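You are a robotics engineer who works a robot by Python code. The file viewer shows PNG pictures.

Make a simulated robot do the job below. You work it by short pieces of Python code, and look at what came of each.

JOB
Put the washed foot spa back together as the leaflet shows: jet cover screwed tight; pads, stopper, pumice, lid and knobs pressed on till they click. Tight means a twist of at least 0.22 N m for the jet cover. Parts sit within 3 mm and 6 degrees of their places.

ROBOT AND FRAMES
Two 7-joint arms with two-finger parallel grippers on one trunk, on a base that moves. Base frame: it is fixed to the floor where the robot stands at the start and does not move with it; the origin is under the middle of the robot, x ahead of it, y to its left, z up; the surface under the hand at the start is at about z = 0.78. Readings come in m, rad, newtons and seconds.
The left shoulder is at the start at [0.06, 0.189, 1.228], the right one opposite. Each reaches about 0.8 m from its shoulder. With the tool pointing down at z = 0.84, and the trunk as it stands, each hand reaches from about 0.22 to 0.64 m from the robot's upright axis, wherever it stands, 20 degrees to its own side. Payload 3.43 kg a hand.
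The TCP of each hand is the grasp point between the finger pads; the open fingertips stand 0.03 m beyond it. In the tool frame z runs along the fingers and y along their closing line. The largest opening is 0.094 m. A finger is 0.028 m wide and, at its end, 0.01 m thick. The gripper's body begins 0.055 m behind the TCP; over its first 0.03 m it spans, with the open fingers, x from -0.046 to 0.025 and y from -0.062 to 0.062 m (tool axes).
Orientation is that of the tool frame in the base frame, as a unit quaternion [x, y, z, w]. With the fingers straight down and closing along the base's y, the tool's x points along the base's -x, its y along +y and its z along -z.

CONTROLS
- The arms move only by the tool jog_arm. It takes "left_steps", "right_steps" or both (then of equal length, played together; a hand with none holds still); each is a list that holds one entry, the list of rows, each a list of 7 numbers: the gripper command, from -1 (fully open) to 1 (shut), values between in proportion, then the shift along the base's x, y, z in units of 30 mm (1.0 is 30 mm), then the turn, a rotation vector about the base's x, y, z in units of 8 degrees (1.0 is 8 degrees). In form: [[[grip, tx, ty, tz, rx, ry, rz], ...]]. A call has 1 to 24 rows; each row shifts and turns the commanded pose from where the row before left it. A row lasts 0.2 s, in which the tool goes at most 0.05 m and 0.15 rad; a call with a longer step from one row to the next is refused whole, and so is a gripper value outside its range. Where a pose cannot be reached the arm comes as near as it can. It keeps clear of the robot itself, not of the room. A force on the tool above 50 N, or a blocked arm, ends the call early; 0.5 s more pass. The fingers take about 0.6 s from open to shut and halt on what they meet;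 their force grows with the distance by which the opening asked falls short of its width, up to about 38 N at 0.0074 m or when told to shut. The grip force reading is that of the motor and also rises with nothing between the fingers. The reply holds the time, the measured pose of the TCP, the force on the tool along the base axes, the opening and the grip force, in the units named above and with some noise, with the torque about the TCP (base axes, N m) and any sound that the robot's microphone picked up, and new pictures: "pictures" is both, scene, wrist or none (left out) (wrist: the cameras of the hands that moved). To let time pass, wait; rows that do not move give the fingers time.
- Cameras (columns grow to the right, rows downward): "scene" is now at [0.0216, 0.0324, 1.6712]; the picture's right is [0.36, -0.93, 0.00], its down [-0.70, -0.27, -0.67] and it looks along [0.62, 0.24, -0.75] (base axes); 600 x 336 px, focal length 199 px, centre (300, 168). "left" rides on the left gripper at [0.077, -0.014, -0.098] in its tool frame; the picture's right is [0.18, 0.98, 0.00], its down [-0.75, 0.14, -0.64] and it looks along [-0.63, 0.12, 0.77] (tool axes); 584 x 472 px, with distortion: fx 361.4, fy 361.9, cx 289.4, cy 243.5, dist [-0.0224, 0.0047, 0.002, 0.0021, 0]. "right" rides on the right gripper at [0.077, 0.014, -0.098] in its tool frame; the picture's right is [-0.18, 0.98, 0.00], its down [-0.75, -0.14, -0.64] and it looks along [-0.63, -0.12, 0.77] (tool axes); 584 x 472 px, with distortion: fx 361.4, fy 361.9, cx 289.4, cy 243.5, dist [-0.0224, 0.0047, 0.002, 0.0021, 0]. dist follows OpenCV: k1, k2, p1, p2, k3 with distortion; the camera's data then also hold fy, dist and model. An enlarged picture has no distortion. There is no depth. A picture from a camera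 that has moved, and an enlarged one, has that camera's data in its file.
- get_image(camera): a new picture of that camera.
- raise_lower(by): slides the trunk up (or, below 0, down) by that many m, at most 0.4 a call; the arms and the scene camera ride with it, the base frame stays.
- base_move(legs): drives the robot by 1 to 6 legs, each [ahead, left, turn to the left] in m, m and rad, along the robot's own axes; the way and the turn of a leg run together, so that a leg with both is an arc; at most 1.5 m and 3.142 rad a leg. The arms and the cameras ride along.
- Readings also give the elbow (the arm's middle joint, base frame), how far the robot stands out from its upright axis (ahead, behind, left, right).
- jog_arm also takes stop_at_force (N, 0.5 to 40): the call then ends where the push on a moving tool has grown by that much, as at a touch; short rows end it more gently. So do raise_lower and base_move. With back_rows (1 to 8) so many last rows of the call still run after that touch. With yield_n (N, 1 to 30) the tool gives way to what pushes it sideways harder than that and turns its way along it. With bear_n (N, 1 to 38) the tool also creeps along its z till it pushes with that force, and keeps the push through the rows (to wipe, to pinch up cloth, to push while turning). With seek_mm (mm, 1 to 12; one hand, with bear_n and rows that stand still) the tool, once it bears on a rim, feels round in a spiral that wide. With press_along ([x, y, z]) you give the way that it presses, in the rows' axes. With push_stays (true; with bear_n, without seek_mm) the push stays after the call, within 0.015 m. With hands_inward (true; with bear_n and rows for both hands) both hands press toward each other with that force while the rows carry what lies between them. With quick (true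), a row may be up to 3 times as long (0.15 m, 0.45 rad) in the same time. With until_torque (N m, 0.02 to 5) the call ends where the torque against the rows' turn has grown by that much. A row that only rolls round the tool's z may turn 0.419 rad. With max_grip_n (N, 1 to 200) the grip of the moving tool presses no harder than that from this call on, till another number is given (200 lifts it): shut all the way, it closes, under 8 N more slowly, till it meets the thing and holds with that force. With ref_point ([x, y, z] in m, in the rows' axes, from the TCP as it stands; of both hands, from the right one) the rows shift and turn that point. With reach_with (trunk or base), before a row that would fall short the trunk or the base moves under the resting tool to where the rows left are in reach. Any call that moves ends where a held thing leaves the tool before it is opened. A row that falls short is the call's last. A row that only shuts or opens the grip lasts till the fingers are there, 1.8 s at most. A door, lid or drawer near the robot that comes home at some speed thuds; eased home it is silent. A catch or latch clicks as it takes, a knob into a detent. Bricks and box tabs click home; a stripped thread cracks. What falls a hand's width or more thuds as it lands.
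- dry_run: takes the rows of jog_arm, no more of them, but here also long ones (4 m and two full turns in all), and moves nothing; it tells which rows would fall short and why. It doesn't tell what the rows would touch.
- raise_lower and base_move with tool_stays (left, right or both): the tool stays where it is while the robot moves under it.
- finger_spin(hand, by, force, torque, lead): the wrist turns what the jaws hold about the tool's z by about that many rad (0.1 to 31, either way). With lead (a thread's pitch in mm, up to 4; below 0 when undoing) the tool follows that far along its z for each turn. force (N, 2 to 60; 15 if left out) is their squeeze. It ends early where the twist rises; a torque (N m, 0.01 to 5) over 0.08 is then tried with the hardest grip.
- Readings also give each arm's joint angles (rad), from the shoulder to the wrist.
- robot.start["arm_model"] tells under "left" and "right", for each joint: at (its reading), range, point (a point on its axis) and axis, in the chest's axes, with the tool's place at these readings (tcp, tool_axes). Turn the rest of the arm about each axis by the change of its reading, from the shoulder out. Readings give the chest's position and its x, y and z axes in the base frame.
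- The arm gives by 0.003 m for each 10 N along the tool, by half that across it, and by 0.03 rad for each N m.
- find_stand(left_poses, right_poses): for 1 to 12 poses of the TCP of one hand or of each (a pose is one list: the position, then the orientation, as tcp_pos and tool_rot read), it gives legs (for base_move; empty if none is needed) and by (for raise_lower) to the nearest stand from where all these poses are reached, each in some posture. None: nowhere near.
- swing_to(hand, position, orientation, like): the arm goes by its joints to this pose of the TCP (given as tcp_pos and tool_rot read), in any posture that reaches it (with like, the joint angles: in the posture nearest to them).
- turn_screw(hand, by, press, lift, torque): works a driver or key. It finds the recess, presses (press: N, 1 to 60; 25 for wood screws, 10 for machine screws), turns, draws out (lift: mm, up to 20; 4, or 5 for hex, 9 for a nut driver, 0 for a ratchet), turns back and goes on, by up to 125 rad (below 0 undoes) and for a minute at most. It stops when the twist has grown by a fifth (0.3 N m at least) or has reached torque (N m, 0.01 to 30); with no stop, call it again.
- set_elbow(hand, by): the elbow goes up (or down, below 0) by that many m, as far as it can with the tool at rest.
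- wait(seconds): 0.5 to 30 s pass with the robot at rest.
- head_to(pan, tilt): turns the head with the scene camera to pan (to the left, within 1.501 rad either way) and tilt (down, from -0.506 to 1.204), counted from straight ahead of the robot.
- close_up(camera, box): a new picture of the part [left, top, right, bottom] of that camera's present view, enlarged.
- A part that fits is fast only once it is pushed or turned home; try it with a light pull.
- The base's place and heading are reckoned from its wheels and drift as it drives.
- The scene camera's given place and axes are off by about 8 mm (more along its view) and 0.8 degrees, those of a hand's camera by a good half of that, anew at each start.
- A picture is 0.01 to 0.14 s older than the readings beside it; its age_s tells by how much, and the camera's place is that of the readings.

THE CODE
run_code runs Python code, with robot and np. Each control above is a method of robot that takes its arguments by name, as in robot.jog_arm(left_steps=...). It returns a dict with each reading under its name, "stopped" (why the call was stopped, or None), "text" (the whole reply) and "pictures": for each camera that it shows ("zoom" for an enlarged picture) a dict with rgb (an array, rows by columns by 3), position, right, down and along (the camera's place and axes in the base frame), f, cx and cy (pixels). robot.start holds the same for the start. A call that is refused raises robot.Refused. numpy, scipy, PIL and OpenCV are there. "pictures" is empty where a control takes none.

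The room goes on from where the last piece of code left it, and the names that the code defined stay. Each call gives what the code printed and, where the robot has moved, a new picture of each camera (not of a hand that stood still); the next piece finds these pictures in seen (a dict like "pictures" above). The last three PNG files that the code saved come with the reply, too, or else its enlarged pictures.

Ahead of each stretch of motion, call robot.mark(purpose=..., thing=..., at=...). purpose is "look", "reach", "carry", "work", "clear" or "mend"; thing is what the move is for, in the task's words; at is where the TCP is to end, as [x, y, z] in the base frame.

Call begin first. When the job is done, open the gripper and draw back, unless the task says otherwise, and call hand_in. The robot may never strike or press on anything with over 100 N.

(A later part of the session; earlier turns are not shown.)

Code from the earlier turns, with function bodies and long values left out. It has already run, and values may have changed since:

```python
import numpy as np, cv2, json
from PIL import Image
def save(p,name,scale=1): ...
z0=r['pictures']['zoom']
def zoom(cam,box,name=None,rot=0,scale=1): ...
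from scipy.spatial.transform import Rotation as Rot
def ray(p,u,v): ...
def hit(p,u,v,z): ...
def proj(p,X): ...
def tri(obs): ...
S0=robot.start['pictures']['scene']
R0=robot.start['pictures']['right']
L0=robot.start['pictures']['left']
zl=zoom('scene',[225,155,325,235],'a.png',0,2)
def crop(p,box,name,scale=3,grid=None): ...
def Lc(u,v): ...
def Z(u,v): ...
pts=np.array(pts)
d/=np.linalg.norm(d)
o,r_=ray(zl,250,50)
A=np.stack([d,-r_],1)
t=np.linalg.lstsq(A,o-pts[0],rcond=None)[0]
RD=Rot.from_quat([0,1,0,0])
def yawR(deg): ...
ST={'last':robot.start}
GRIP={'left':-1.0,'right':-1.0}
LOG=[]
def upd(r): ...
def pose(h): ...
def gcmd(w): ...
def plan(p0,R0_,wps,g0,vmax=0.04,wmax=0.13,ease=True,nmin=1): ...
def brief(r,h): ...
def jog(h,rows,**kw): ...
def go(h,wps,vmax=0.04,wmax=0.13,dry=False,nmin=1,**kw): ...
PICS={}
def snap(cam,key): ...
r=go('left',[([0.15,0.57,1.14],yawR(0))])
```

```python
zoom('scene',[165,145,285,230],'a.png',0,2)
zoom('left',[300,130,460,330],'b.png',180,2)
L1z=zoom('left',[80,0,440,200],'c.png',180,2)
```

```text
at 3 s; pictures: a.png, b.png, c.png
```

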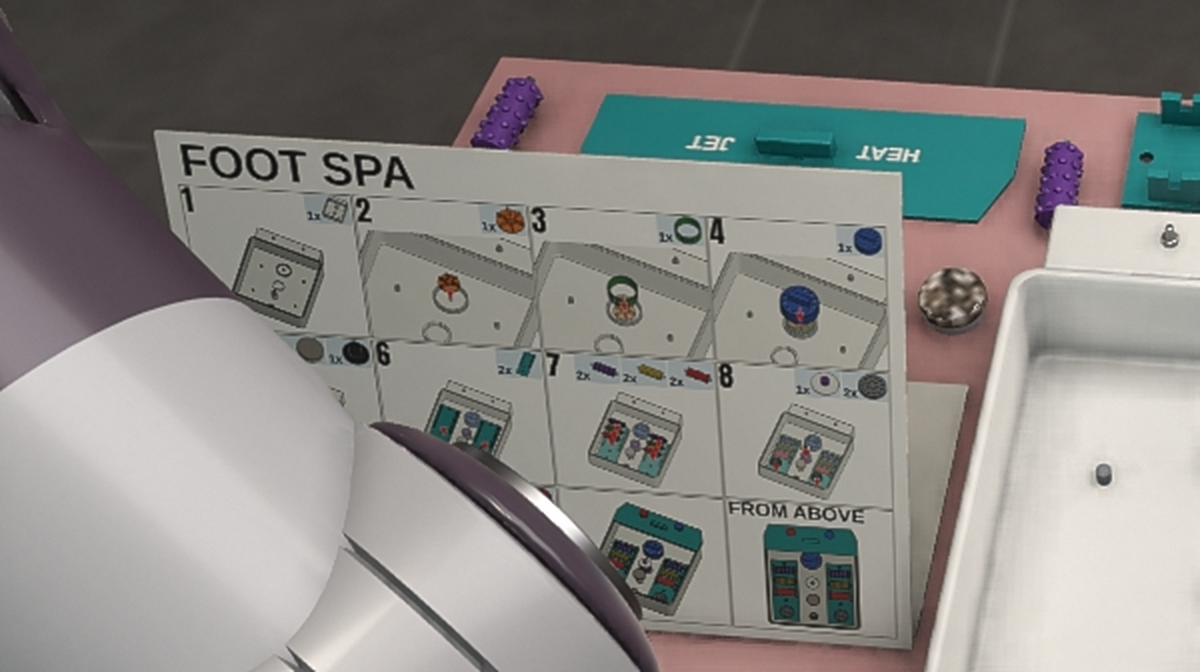

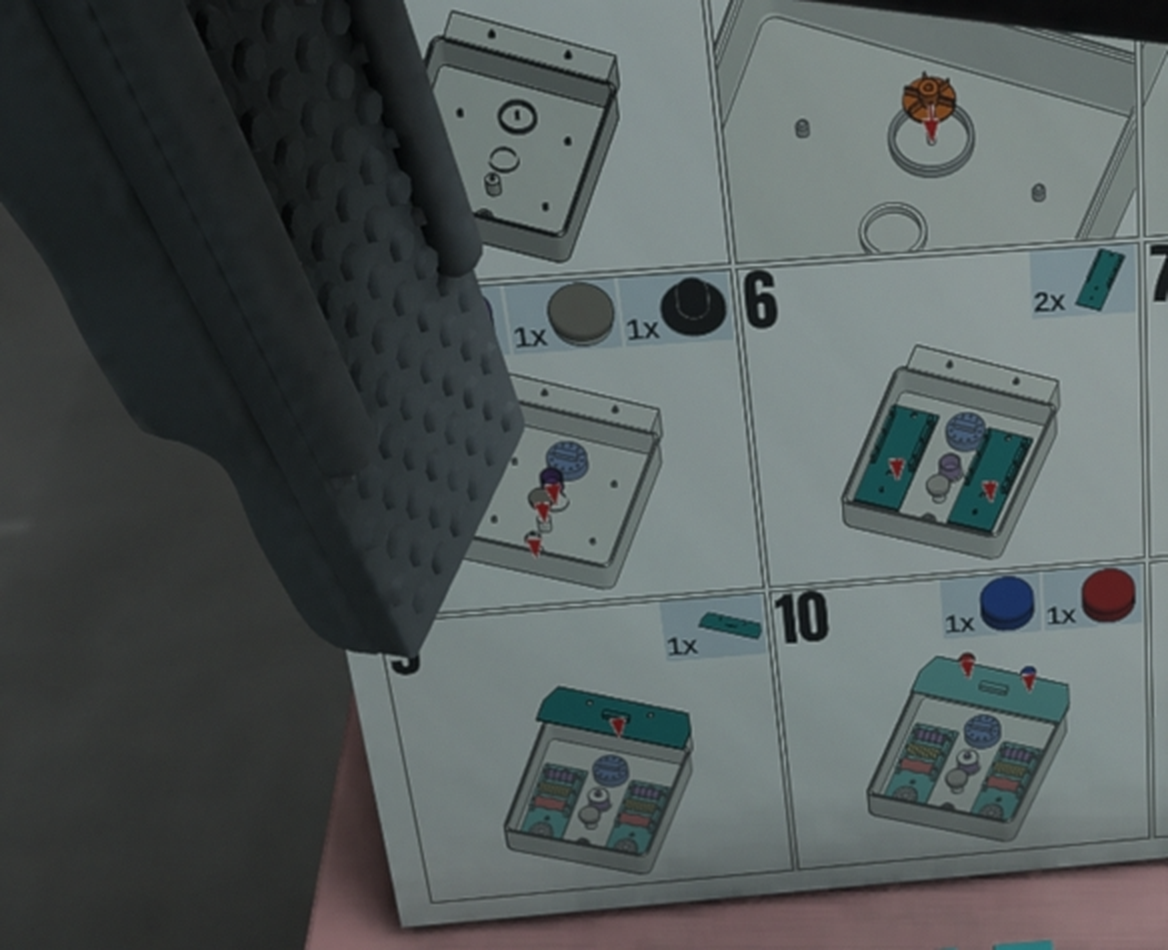

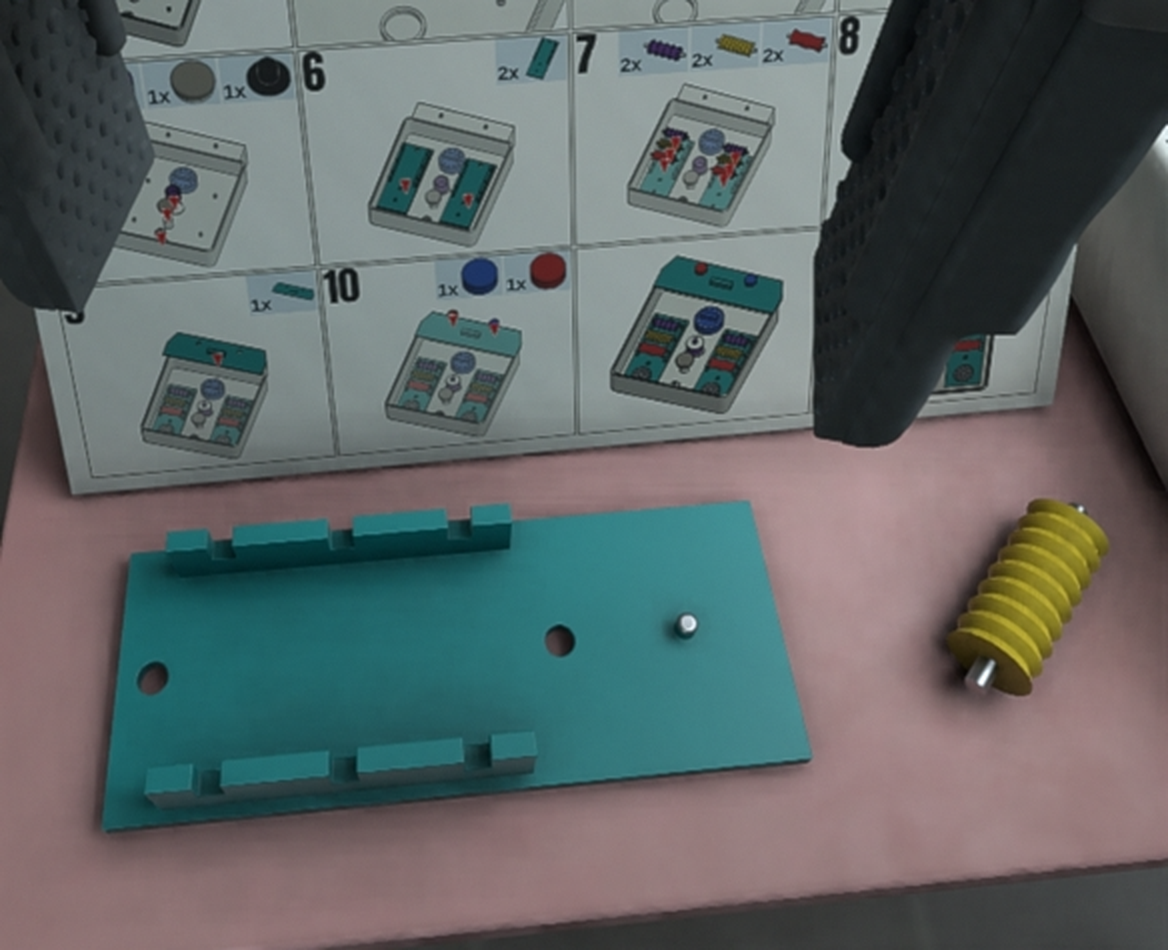

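```python
a=np.array([0.319,-0.162,-0.934]);b=np.array([-0.09,-0.806,-0.585])
ax=np.cross(a,b);ang=np.arccos(a@b/np.linalg.norm(a)/np.linalg.norm(b));Rl=Rot.from_rotvec(ax/np.linalg.norm(ax)*ang)*RD
go('left',[([0.12,0.52,1.15],Rl)],dry=True)
robot.mark(purpose='look',thing='room between the trunk and the table',at=[0.12,0.52,1.15])
r=go('left',[([0.12,0.52,1.15],Rl)])
snap('left','L2');
```

```text
8 left hand would fall short: row 2, 3, 4, 5, 6, 7, 8 (row 2: joint 6 at its end (1 is at the shoulder); short by 0.006 m and 0.087 rad; no clear posture reaches the last pose from here; it does with the base 0.1 m ahead and 0.0 to the left; it does with the tool turned by [-0.14, 0.192, -0.105] rad about the base axes; with reach_with the robot looks for a place from which the rows are in reach)
[3.4] left p=[0.1447 0.5645 1.142 ] ypr=[-2.2  1.5 -5.3] F=[0.7, 1.2, -0.1] T=[0.01, 0.03, 0.05] w=0.0941 ff=0.1 stop=None left hand out of reach, approached as far as the arm can: row 2 (row 2: joint 6 at its end (1 is at the shoulder); short by 0.006 m and 0.087 rad) | left joints allow a turn about the tool's z of: [1.571, -4.363]
at 3 s; pictures: scene, left
```

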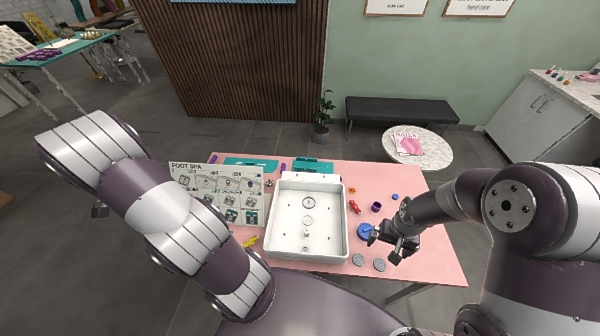

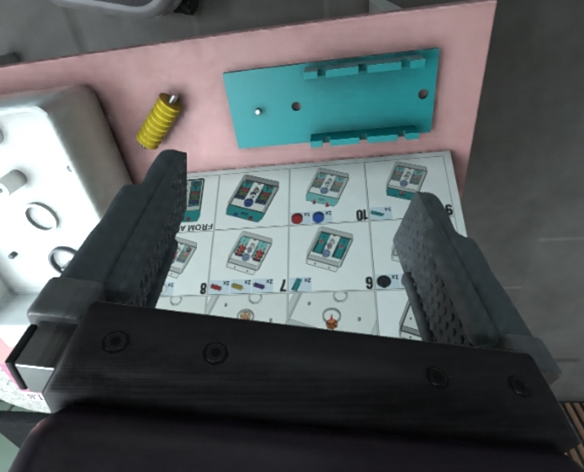

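```python
zoom('left',[0,0,260,110],'a.png',180,2)
p=PICS['L2']
for uv in [(60,0),(100,12),(187,8),(140,14),(380,8)]: print(uv,hit(p,*uv,0.0),hit(p,*uv,0.2))
def go(h,wps,vmax=0.04,wmax=0.13,dry=False,nmin=1,force=False,**kw):
    p,R=pose(h); rows=plan(p,R,wps,GRIP[h],vmax,wmax,nmin=nmin)
    chk=rows
    if len(rows)>24:
        chk=plan(p,R,wps,GRIP[h],vmax*len(rows)/22,wmax*len(rows)/22)[:24]
    t=robot.dry_run(**{h+'_steps':[chk]})['text']
    if dry:
        print(len(rows),t); return 'every row' in t
    if 'every row' not in t and not force:
        raise RuntimeError('NOT RUN: '+t)
    return jog(h,rows,**kw)
go('left',[([0.13,0.50,1.12],yawR(-70))],dry=True)
```

```text
(60, 0) [ 0.2555 -0.2276  0.    ] [ 0.2259 -0.1004  0.2   ]
(100, 12) [ 0.2696 -0.1057  0.    ] [0.2377 0.0019 0.2   ]
(187, 8) [0.2192 0.1665 0.    ] [0.1954 0.2302 0.2   ]
(140, 14) [ 0.2565  0.0204 -0.    ] [0.2267 0.1077 0.2   ]
(380, 8) [0.1322 0.7278 0.    ] [0.1224 0.7012 0.2   ]
11 every row is in reach
at 3 s; pictures: scene, a.png
```

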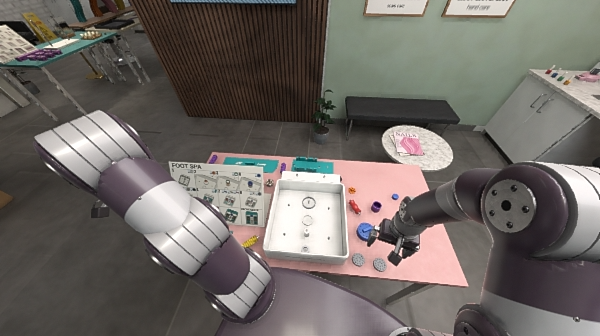

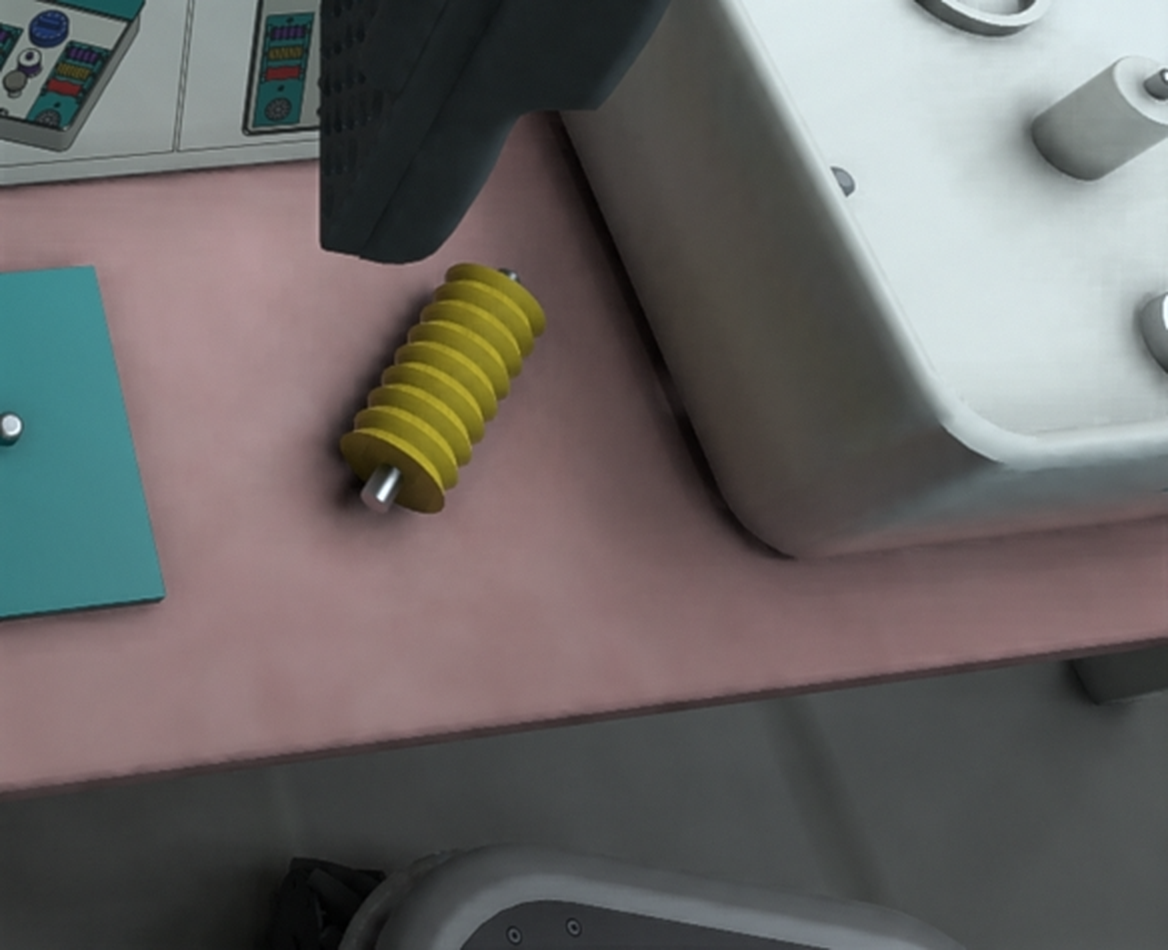

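```python
robot.mark(purpose='look',thing='room between the trunk and the table',at=[0.13,0.50,1.12])
r=go('left',[([0.13,0.50,1.12],yawR(-70))])
snap('left','L3');
```

```text
[5.8] left p=[0.1299 0.5001 1.1201] ypr=[-70.    0.1   0.3] F=[0.0, -0.7, -0.2] T=[0.05, 0.03, -0.01] w=0.0941 ff=0.0 stop=None left joints allow a turn about the tool's z of: [0.349, -5.585]
at 6 s; pictures: scene, left
```

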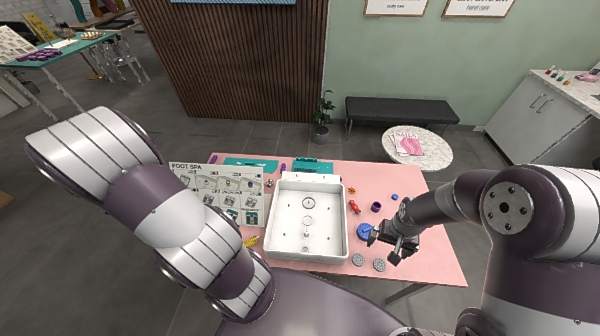

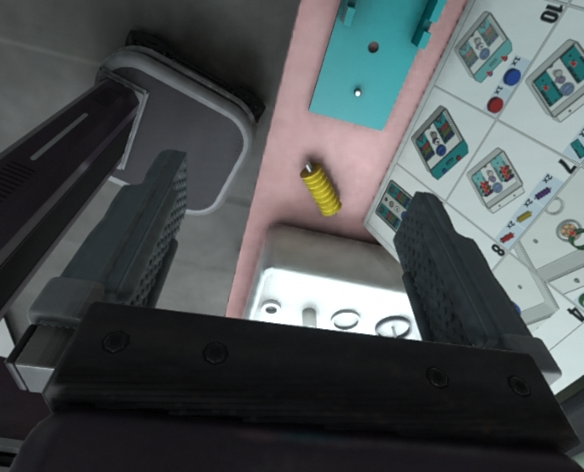

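```python
p=PICS['L3']
for uv in [(147,95),(125,168),(138,98),(100,75),(255,125),(215,208)]: print(uv,hit(p,*uv,0.15),hit(p,*uv,0.2),hit(p,*uv,0.3))
zoom('left',[0,30,280,472],'a.png',0,2)
TH=np.radians(16.1);U=np.array([np.cos(TH),np.sin(TH),0]);V=np.array([-np.sin(TH),np.cos(TH),0])
def uv_(X): return np.array([X@U,X@V,X[2]])
for uv in [(300,0),(227,312)]: print(uv_(hit(p,*uv,0.78)))
p=PICS['L2']
for uv in [(496,1),(466,190),(0,66),(440,48),(433,132),(223,71),(239,148)]: print(uv_(hit(p,*uv,0.78)))
for uv in [(467,286),(421,166),(210,152),(156,255)]: print(uv_(hit(S0,*uv,0.78)))
print(tri([(PICS['L1'],226,93),(PICS['L2'],258,111),(PICS['L3'],357,92)]))
print(tri([(PICS['L1'],266,89),(PICS['L2'],296,106),(PICS['L3'],373,47)]))
```

```text
(147, 95) [-0.0916  0.0773  0.15  ] [-0.0831  0.1003  0.2   ] [-0.0662  0.1461  0.3   ]
(125, 168) [-0.0852 -0.1892  0.15  ] [-0.0771 -0.1538  0.2   ] [-0.0608 -0.083   0.3   ]
(138, 98) [-0.1117  0.0559  0.15  ] [-0.1023  0.0799  0.2   ] [-0.0836  0.1277  0.3   ]
(100, 75) [-0.2222  0.0652  0.15  ] [-0.2077  0.0887  0.2   ] [-0.1785  0.1357  0.3   ]
(255, 125) [0.2187 0.1548 0.15  ] [0.2126 0.1741 0.2   ] [0.2004 0.2127 0.3   ]
(215, 208) [ 0.2343 -0.1864  0.15  ] [ 0.2275 -0.1512  0.2   ] [ 0.2139 -0.0806  0.3   ]
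[0.2657 0.483  0.78  ]
[ 0.2648 -0.0216  0.78  ]
[0.271 0.691 0.78 ]
[0.4939 0.6941 0.78  ]
[0.2636 0.1018 0.78  ]
[0.3096 0.6395 0.78  ]
[0.4062 0.6414 0.78  ]
[0.3054 0.3889 0.78  ]
[0.4037 0.3878 0.78  ]
[ 0.2617 -0.6133  0.78  ]
[ 0.9037 -0.6339  0.78  ]
[0.9082 0.6881 0.78  ]
[0.2647 0.6703 0.78  ]
(array([0.1682, 0.5252, 0.9572]), [0.0017, 0.0024, 0.0032])
(array([0.1561, 0.5544, 0.9688]), [0.0015, 0.0027, 0.0038])
at 6 s; pictures: a.png
```

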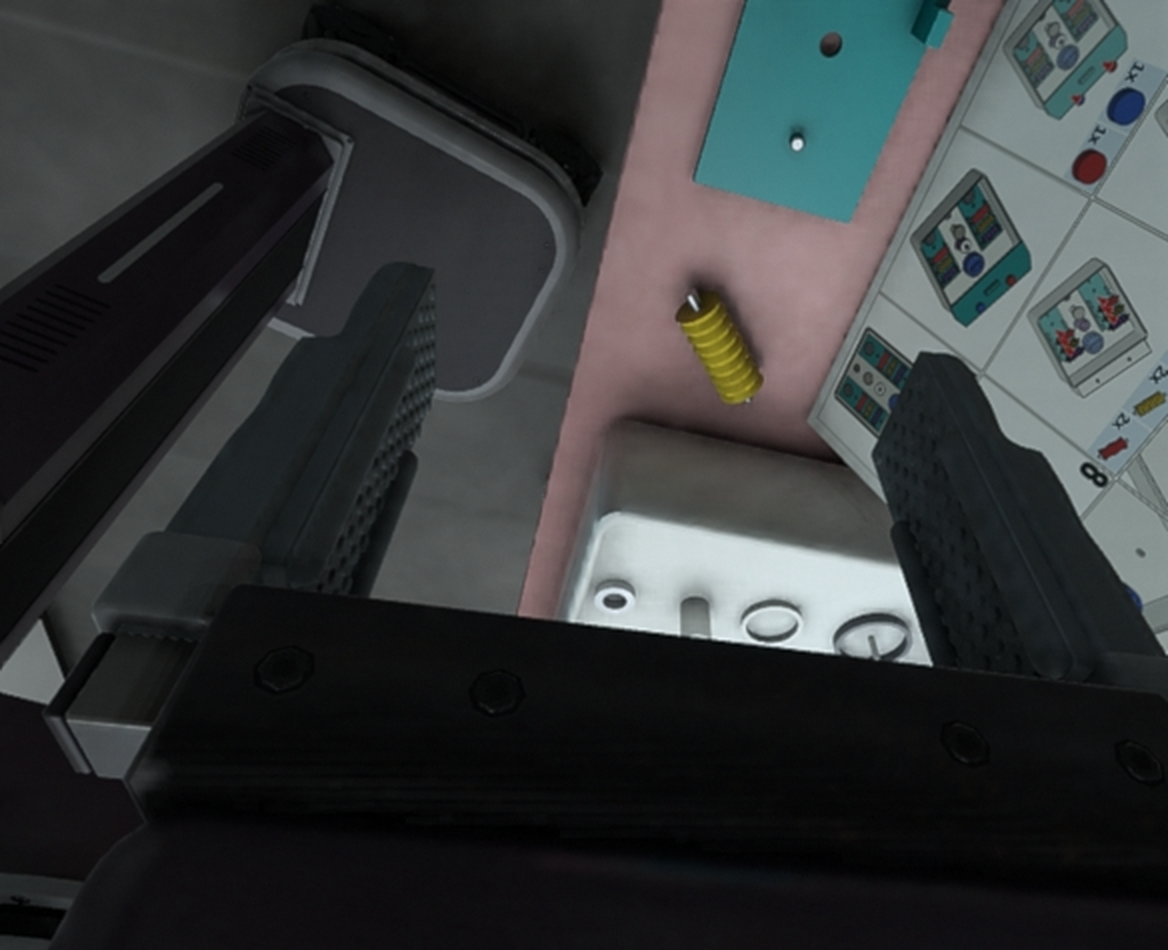

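```python
p=PICS['L3']
for uv in [(0,347),(22,351),(0,432),(30,435),(22,310),(0,322)]:
    o,d=ray(p,*uv); print(uv,[ (o+d*(y-o[1])/d[1]) for y in (0.26,0.12,0.0)])
zoom('left',[0,270,120,472],'a.png',0,2)
AM=robot.start['arm_model']
def fk(h,q):
    m=AM[h];T=np.eye(4);pts=[]
    for i in range(7):
        a=np.array(m['axis'][i]);a=a/np.linalg.norm(a);c=np.array(m['point'][i])
        pts.append((T@np.r_[c,1])[:3])
        R=Rot.from_rotvec(a*(q[i]-m['at'][i])).as_matrix();M=np.eye(4);M[:3,:3]=R;M[:3,3]=c-R@c;T=T@M
    tcp=(T@np.r_[m['tcp'],1])[:3];R=T[:3,:3]@np.array(m['tool_axes']).T
    return tcp,R,np.array(pts)
r=ST['last'];t,R,pts=fk('left',r['left_joint angles']);print(t+r['chest position'],r['left_tcp_pos'],pts+r['chest position'])
print(tri([(zl,392,80),(L0,12,335)]))
```

```text
(0, 347) [array([0.0197, 0.26  , 1.0617]), array([-0.0119,  0.12  ,  0.9903]), array([-0.0389,  0.    ,  0.9291])]
(22, 351) [array([0.0341, 0.26  , 1.0602]), array([0.0092, 0.12  , 0.9881]), array([-0.0122,  0.    ,  0.9264])]
(0, 432) [array([0.0494, 0.26  , 1.1164]), array([0.0314, 0.12  , 1.07  ]), array([0.016 , 0.    , 1.0303])]
(30, 435) [array([0.0668, 0.26  , 1.1146]), array([0.0567, 0.12  , 1.0674]), array([0.0481, 0.    , 1.0269])]
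(22, 310) [array([0.0173, 0.26  , 1.0273]), array([-0.0154,  0.12  ,  0.9403]), array([-0.0434,  0.    ,  0.8657])]
(0, 322) [array([0.0093, 0.26  , 1.0426]), array([-0.027 ,  0.12  ,  0.9626]), array([-0.0581,  0.    ,  0.894 ])]
[0.1277 0.4981 1.1205] [0.1299, 0.5001, 1.1201] [[0.0587 0.1879 1.1299]
 [0.0585 0.1879 1.2299]
 [0.0633 0.2098 1.387 ]
 [0.0845 0.3064 1.516 ]
 [0.1019 0.3855 1.4696]
 [0.1266 0.497  1.3255]
 [0.127  0.4973 1.2555]]
(array([0.542 , 0.2462, 0.973 ]), [0.0182, 0.0182])
at 6 s; pictures: a.png
```

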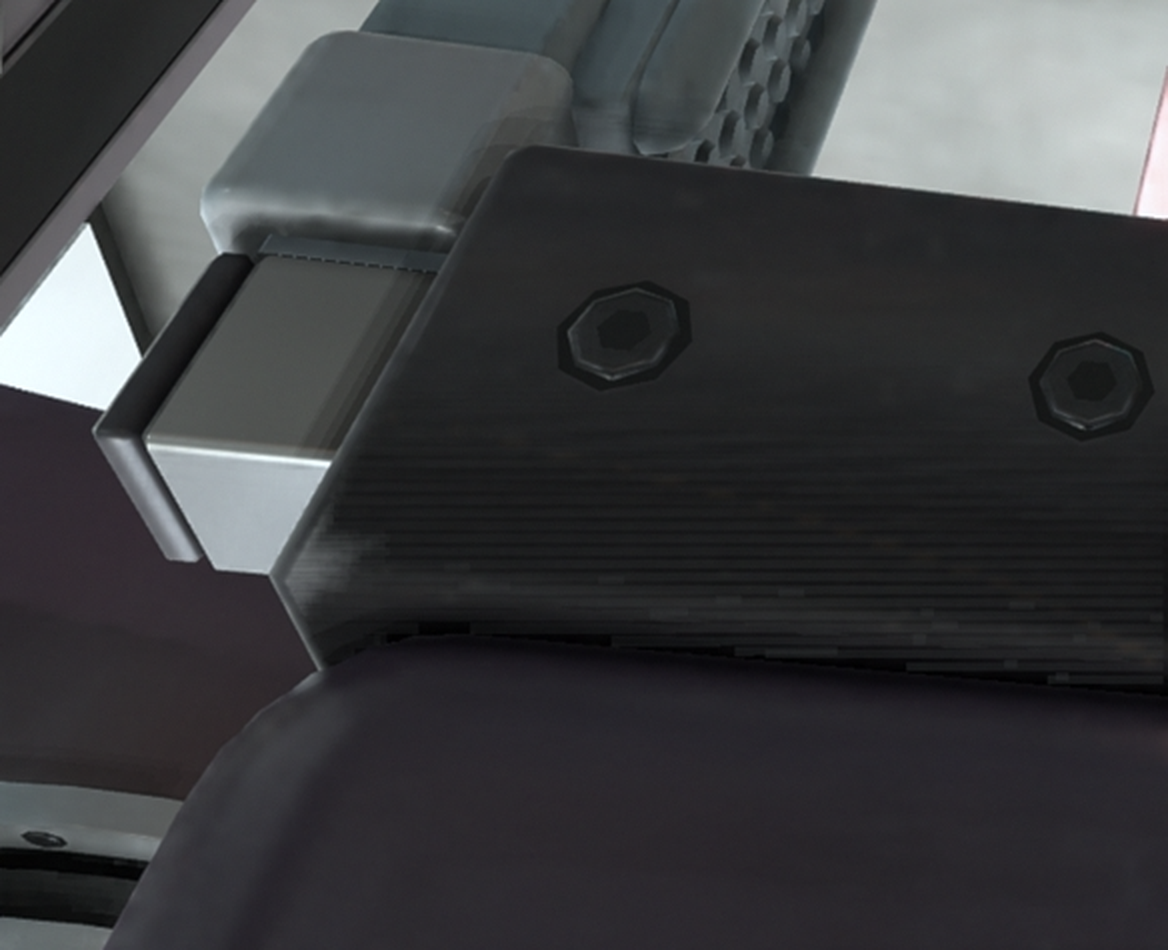

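```python
robot.mark(purpose='reach',thing='impeller',at=[0.711,-0.002,0.81])
r=upd(robot.base_move(legs=[[0.218,0.183,0.278]]))
print(r['text'])
snap('scene','S2');snap('right','R1');snap('left','L4');
```

```text
time_s: 8.2
left_tcp_pos: [0.1709, 0.7288, 1.1191]
left_tool_rot: [0.447, 0.894, 0.001, 0.0]
left_force: [-0.1, -0.4, 0.3]
left_wrist_torque: [-0.02, -0.03, 0.0]
left_gripper_width: 0.0941
left_finger_force: 0.1
left_joint angles: [1.351, 0.147, 0.298, 2.026, 0.005, 0.665, -2.574]
left_elbow: [0.182, 0.5308, 1.5196]
right_tcp_pos: [0.5362, 0.1749, 1.0607]
right_tool_rot: [-0.145, 0.989, -0.002, -0.002]
right_force: [0.2, -0.3, 0.2]
right_wrist_torque: [0.0, -0.01, 0.04]
right_gripper_width: 0.0939
right_finger_force: 0.0
right_joint angles: [-0.204, 0.106, 0.466, 2.173, -0.002, 0.396, 0.206]
right_elbow: [0.4153, 0.1079, 1.502]
trunk travel left (down, up): [-0.802, 0.188]
robot x, y, heading: [0.1888, 0.212, 0.288]
stands out: [0.372, 0.255, 0.596, 0.264]
chest position: [0.1888, 0.213, 1.2302]
chest axes: [[0.9582, 0.2862, -0.001], [-0.2862, 0.9582, -0.0016], [0.0005, 0.0019, 1.0]]
head pan, tilt: [0.37, 0.841]
at 8 s; pictures: scene, right, left
```

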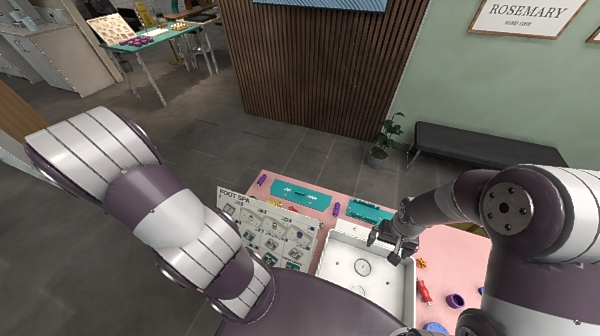

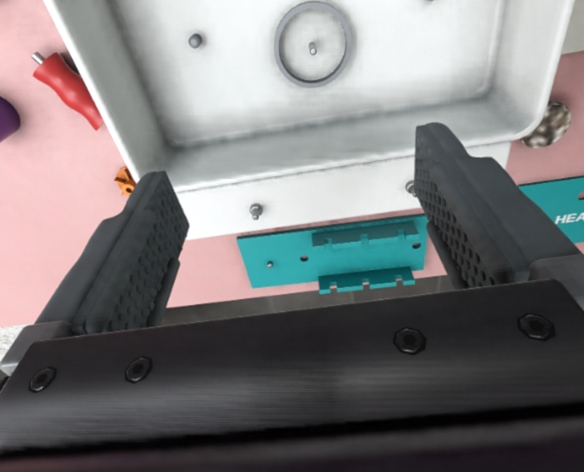

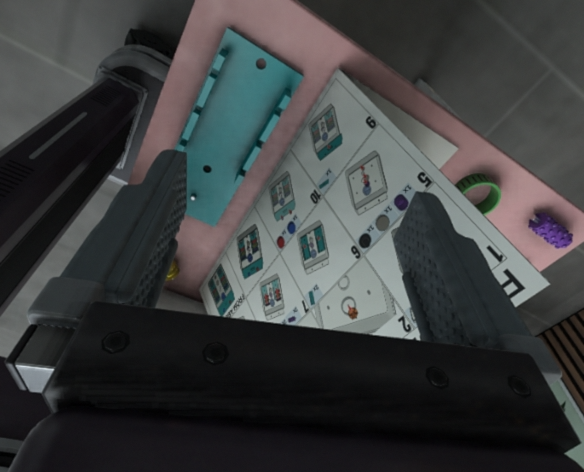

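```python
S2z=zoom('scene',[215,165,365,249],'a.png',0,2)
L4z=zoom('left',[420,130,584,262],'b.png',0,1.5)
S2y=zoom('scene',[340,215,500,305],'c.png',0,2)
p=PICS['L4']
for uv in [(478,194),(550,230),(458,147),(338,67)]: print(uv,hit(p,*uv,0.785),uv_(hit(p,*uv,0.785)))
```

```text
(478, 194) [0.4924 0.7926 0.785 ] [0.6929 0.625  0.785 ]
(550, 230) [0.6286 0.8467 0.785 ] [0.8387 0.6392 0.785 ]
(458, 147) [0.4073 0.8041 0.785 ] [0.6143 0.6596 0.785 ]
(338, 67) [0.2277 0.749  0.785 ] [0.4265 0.6565 0.785 ]
at 8 s; pictures: a.png, b.png, c.png
```

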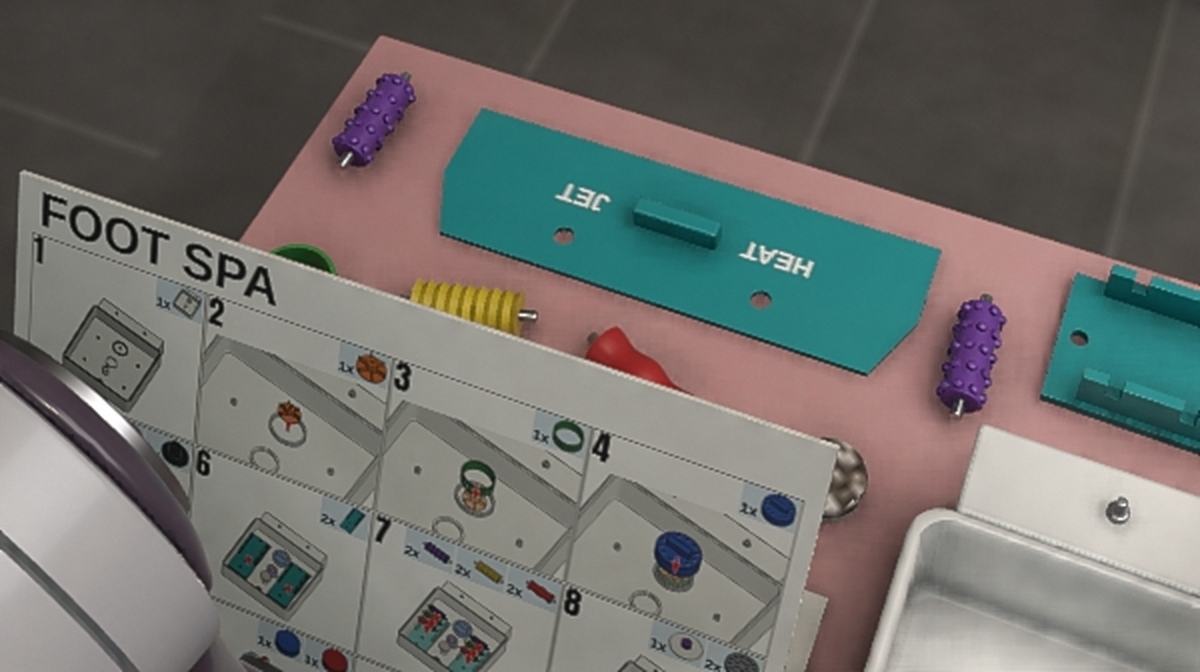

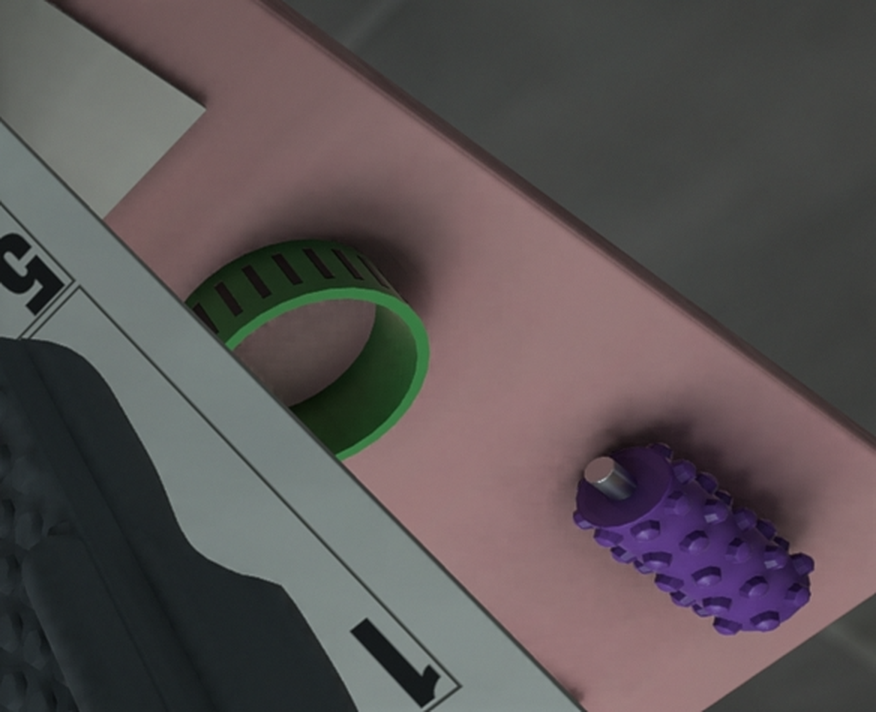

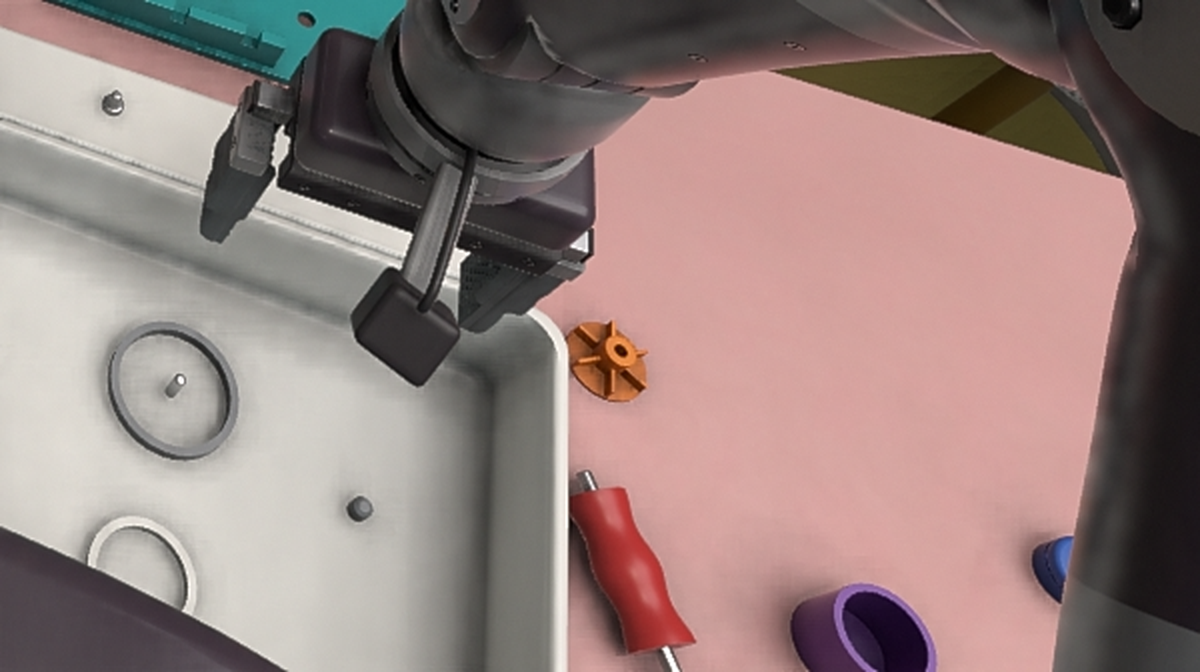

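```python
import time,pickle
NOM={'left':(np.array([0.077,-0.014,-0.098]),None),'right':(np.array([0.077,0.014,-0.098]),None)}
STAND={'id':1}
HR={}
def hires(cam,key,s=3,rows=None):
    W,H=(600,336) if cam=='scene' else (584,472)
    f0,cx0,cy0=(198.6,300,168) if cam=='scene' else (361.4,289.4,243.5)
    F=f0*s;CX=cx0*s;CY=cy0*s
    acc=np.zeros((H*s,W*s,3),np.float32);wt=np.zeros((H*s,W*s),np.float32);ps=[]
    bw,bh=W/s,H/s
    xs=np.linspace(0,W-bw,s+1); ymax=(H if cam=='scene' else 345)
    ys=np.linspace(0,ymax-bh,int(np.ceil(ymax/bh+0.2)))
    for y in ys:
        for x in xs:
            z=robot.close_up(camera=cam,box=[float(x),float(y),float(x+bw),float(y+bh)])['pictures']['zoom'];ps.append(z)
            k=F/z['f'];M=np.array([[k,0,CX-0.5-k*(z['cx']-0.5)],[0,k,CY-0.5-k*(z['cy']-0.5)]])
            m=np.zeros((H,W),np.float32);m[2:-2,2:-2]=1;m=cv2.distanceTransform(m.astype(np.uint8),cv2.DIST_L2,3)+1e-3
            w=cv2.warpAffine(m,M,(W*s,H*s));acc+=cv2.warpAffine(np.asarray(z['rgb']).astype(np.float32),M,(W*s,H*s),flags=cv2.INTER_CUBIC,borderMode=cv2.BORDER_REPLICATE)*w[...,None];wt+=w
    img=np.clip(acc/np.maximum(wt,1e-6)[...,None],0,255).astype(np.uint8)
    if cam!='scene': img=img[:350*s]
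    pos=np.array([z['position'] for z in ps]);Rm=Rot.from_matrix([np.stack([z['right'],z['down'],z['along']],1) for z in ps]).mean().as_matrix()
    p=dict(rgb=img,position=pos.mean(0),right=Rm[:,0],down=Rm[:,1],along=Rm[:,2],f=F,cx=CX-0.5,cy=CY-0.5,cam=cam,stand=STAND['id'],sd=pos.std(0),key=key)
    if cam!='scene': p['tp'],p['tR']=pose(cam); p['w']=ST['last'][cam+'_gripper_width']
    HR[key]=p; return p
t=time.time();p=hires('right','r1');print(time.time()-t,p['sd'],p['position'],p['tp'])
Rc=np.stack([p['right'],p['down'],p['along']],1)
print(p['tR'].inv().apply(p['position']-p['tp']),p['tR'].inv().as_matrix()@Rc)
save(p,'a.png')
p=hires('left','l1');print(p['tR'].inv().apply(p['position']-p['tp']),p['tR'].inv().as_matrix()@np.stack([p['right'],p['down'],p['along']],1))
p=hires('scene','s1',4)
r=robot.get_image(camera='right');print(r.keys(),r['text'])
```

```text
15.39446473121643 [0. 0. 0.] [0.4597 0.168  1.159 ] [0.5362 0.1749 1.0607]
[ 0.0757  0.015  -0.098 ] [[-0.1837 -0.7519 -0.6331]
 [ 0.983  -0.1417 -0.1169]
 [-0.0018 -0.6438  0.7652]]
[ 0.0761 -0.0152 -0.0987] [[ 0.1834 -0.7537 -0.6312]
 [ 0.983   0.1409  0.1173]
 [ 0.0006 -0.642   0.7667]]
dict_keys(['stopped', 'text', 'taken', 'pictures']) taken
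at 8 s; pictures: a.png
```

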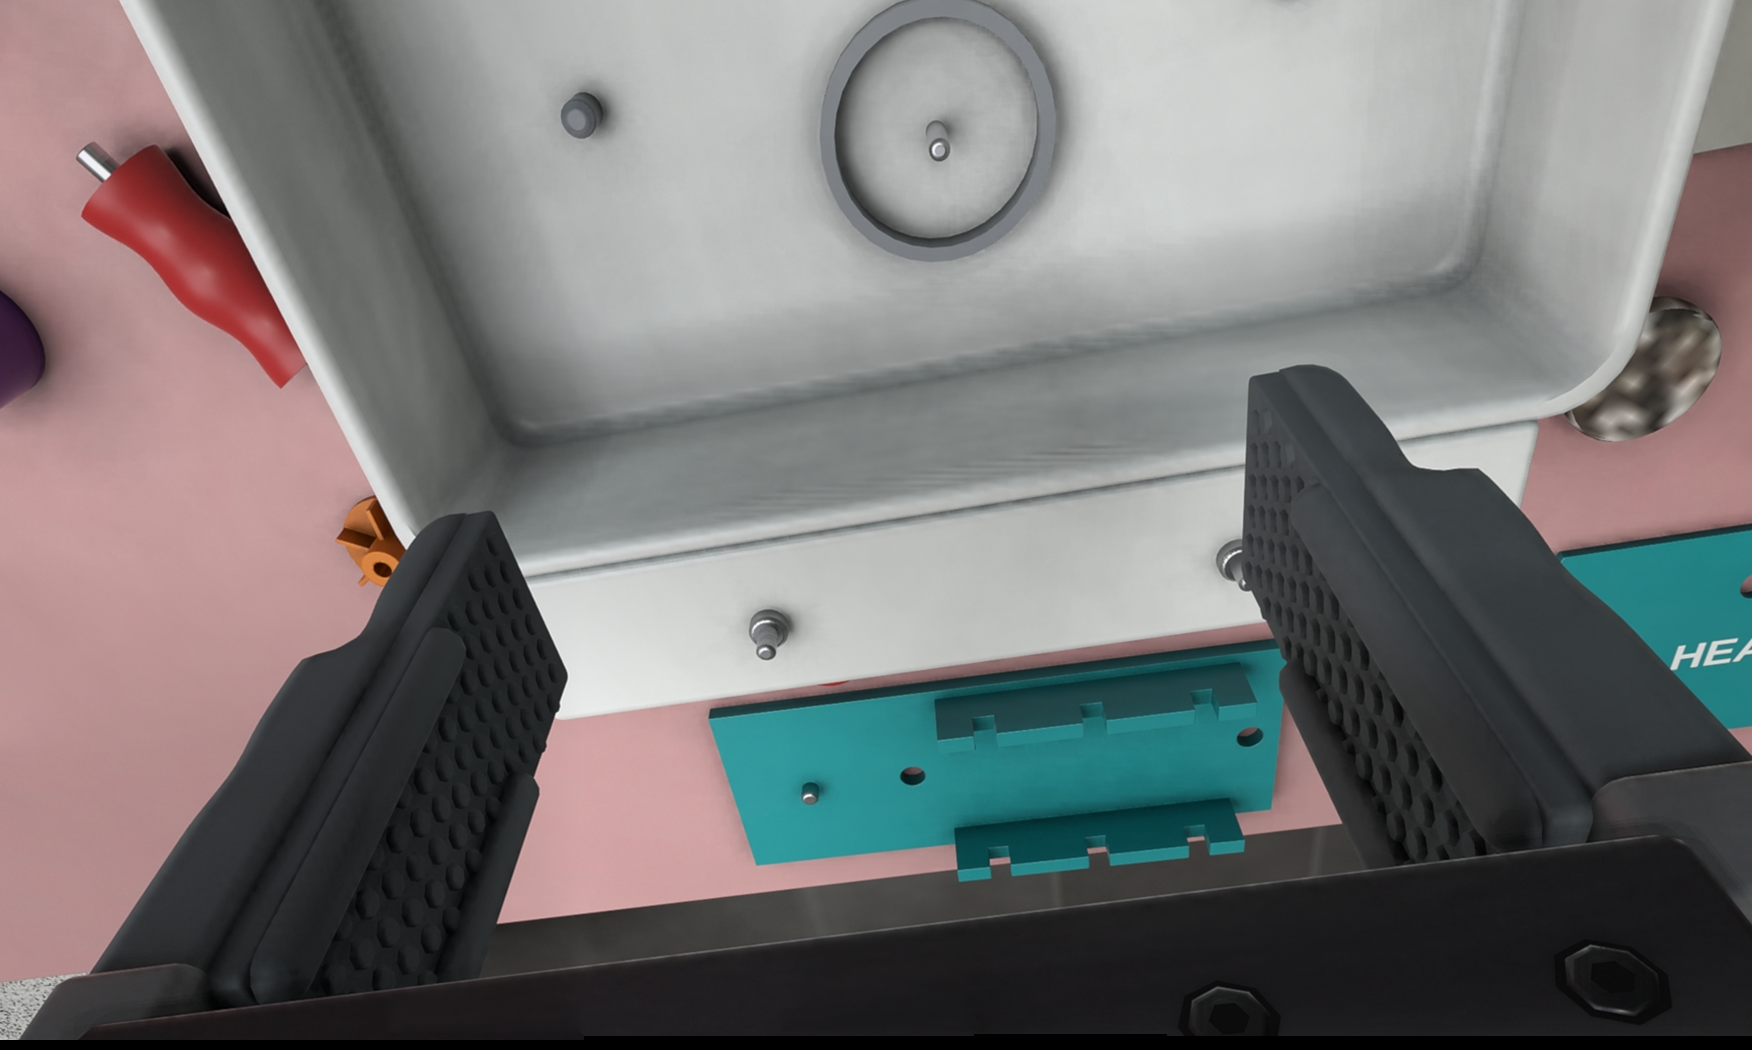

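```python
def mount_nom(h):
    s=1 if h=='right' else -1
    t=np.array([0.077,0.014*s,-0.098])
    M=np.array([[-0.1835*s,-0.7535,-0.6313],[0.983,-0.1407*s,-0.1178*s],[0,-0.642,0.7665]])
    u,_,vt=np.linalg.svd(M); return t,u@vt
def toolcam(p):
    t,M=mount_nom(p['cam']); q=dict(p); q['position']=t;q['right'],q['down'],q['along']=M.T; return q
p=HR['r1'];q=toolcam(p)
for uv in [(494,513),(567,680),(1250,378),(1243,567)]: print(uv,hit(q,*uv,0.03))
print(tri([(p,382,569),(S2y,310.5,175)]),tri([(p,939,151),(S2y,90,190)]),tri([(p,766,653),(S2y,57,47.5)]),tri([(p,579,118),(S2y,180,253)]))
print(tri([(p,382,569),(z0,326.5,103.5)]),tri([(p,939,151),(zl,442.5,193)]),tri([(p,766,653),(zl,507,88)]),tri([(p,579,118),(zl,525,220)]))
for k in ['L0','L1','L2','L3','L4','R0','R1']:
    p=PICS[k];print(k,p['tR'].inv().apply(p['position']-p['tp']))
```

```text
(494, 513) [ 0.0173 -0.0473  0.03  ]
(567, 680) [-0.0107 -0.0477  0.03  ]
(1250, 378) [0.0178 0.05   0.03  ]
(1243, 567) [-0.0092  0.0501  0.03  ]
(array([ 0.7225, -0.0049,  0.7757]), [0.0077, 0.0077]) (array([0.5181, 0.1928, 0.8785]), [0.0033, 0.0033]) (array([0.3239, 0.2198, 1.3909]), [0.0508, 0.0508]) (array([0.5161, 0.1075, 0.8901]), [0.0021, 0.0021])
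(array([ 0.7094, -0.0013,  0.7933]), [0.0061, 0.0061]) (array([0.5244, 0.187 , 0.8439]), [0.006, 0.006]) (array([0.6775, 0.1543, 0.8686]), [0.0051, 0.0051]) (array([0.5339, 0.089 , 0.8226]), [0.0069, 0.0069])
L0 [ 0.077  -0.0132 -0.099 ]
L1 [ 0.0774 -0.0141 -0.098 ]
L2 [ 0.0758 -0.014  -0.0975]
L3 [ 0.0771 -0.0151 -0.0981]
L4 [ 0.0761 -0.0152 -0.0987]
R0 [ 0.0759  0.0144 -0.098 ]
R1 [ 0.0757  0.015  -0.098 ]
at 8 s; pictures: none, as the robot has not moved
```

```python
def W(u,v,z): return u*U+v*V+np.array([0,0,z])
robot.mark(purpose='reach',thing='impeller',at=[0.711,-0.002,0.83])
r=go('right',[([0.70,0.005,0.985],yawR(16),gcmd(0.045))])
p=hires('right','r2');save(p,'a.png')
```

```text
[11.0] right p=[0.7002 0.0029 0.9855] ypr=[16.3  0.   0. ] F=[0.1, 0.5, 0.1] T=[-0.03, -0.01, 0.02] w=0.0451 ff=0.1 stop=None right joints allow a turn about the tool's z of: [3.316, -2.618]
at 11 s; pictures: scene, right, a.png
```

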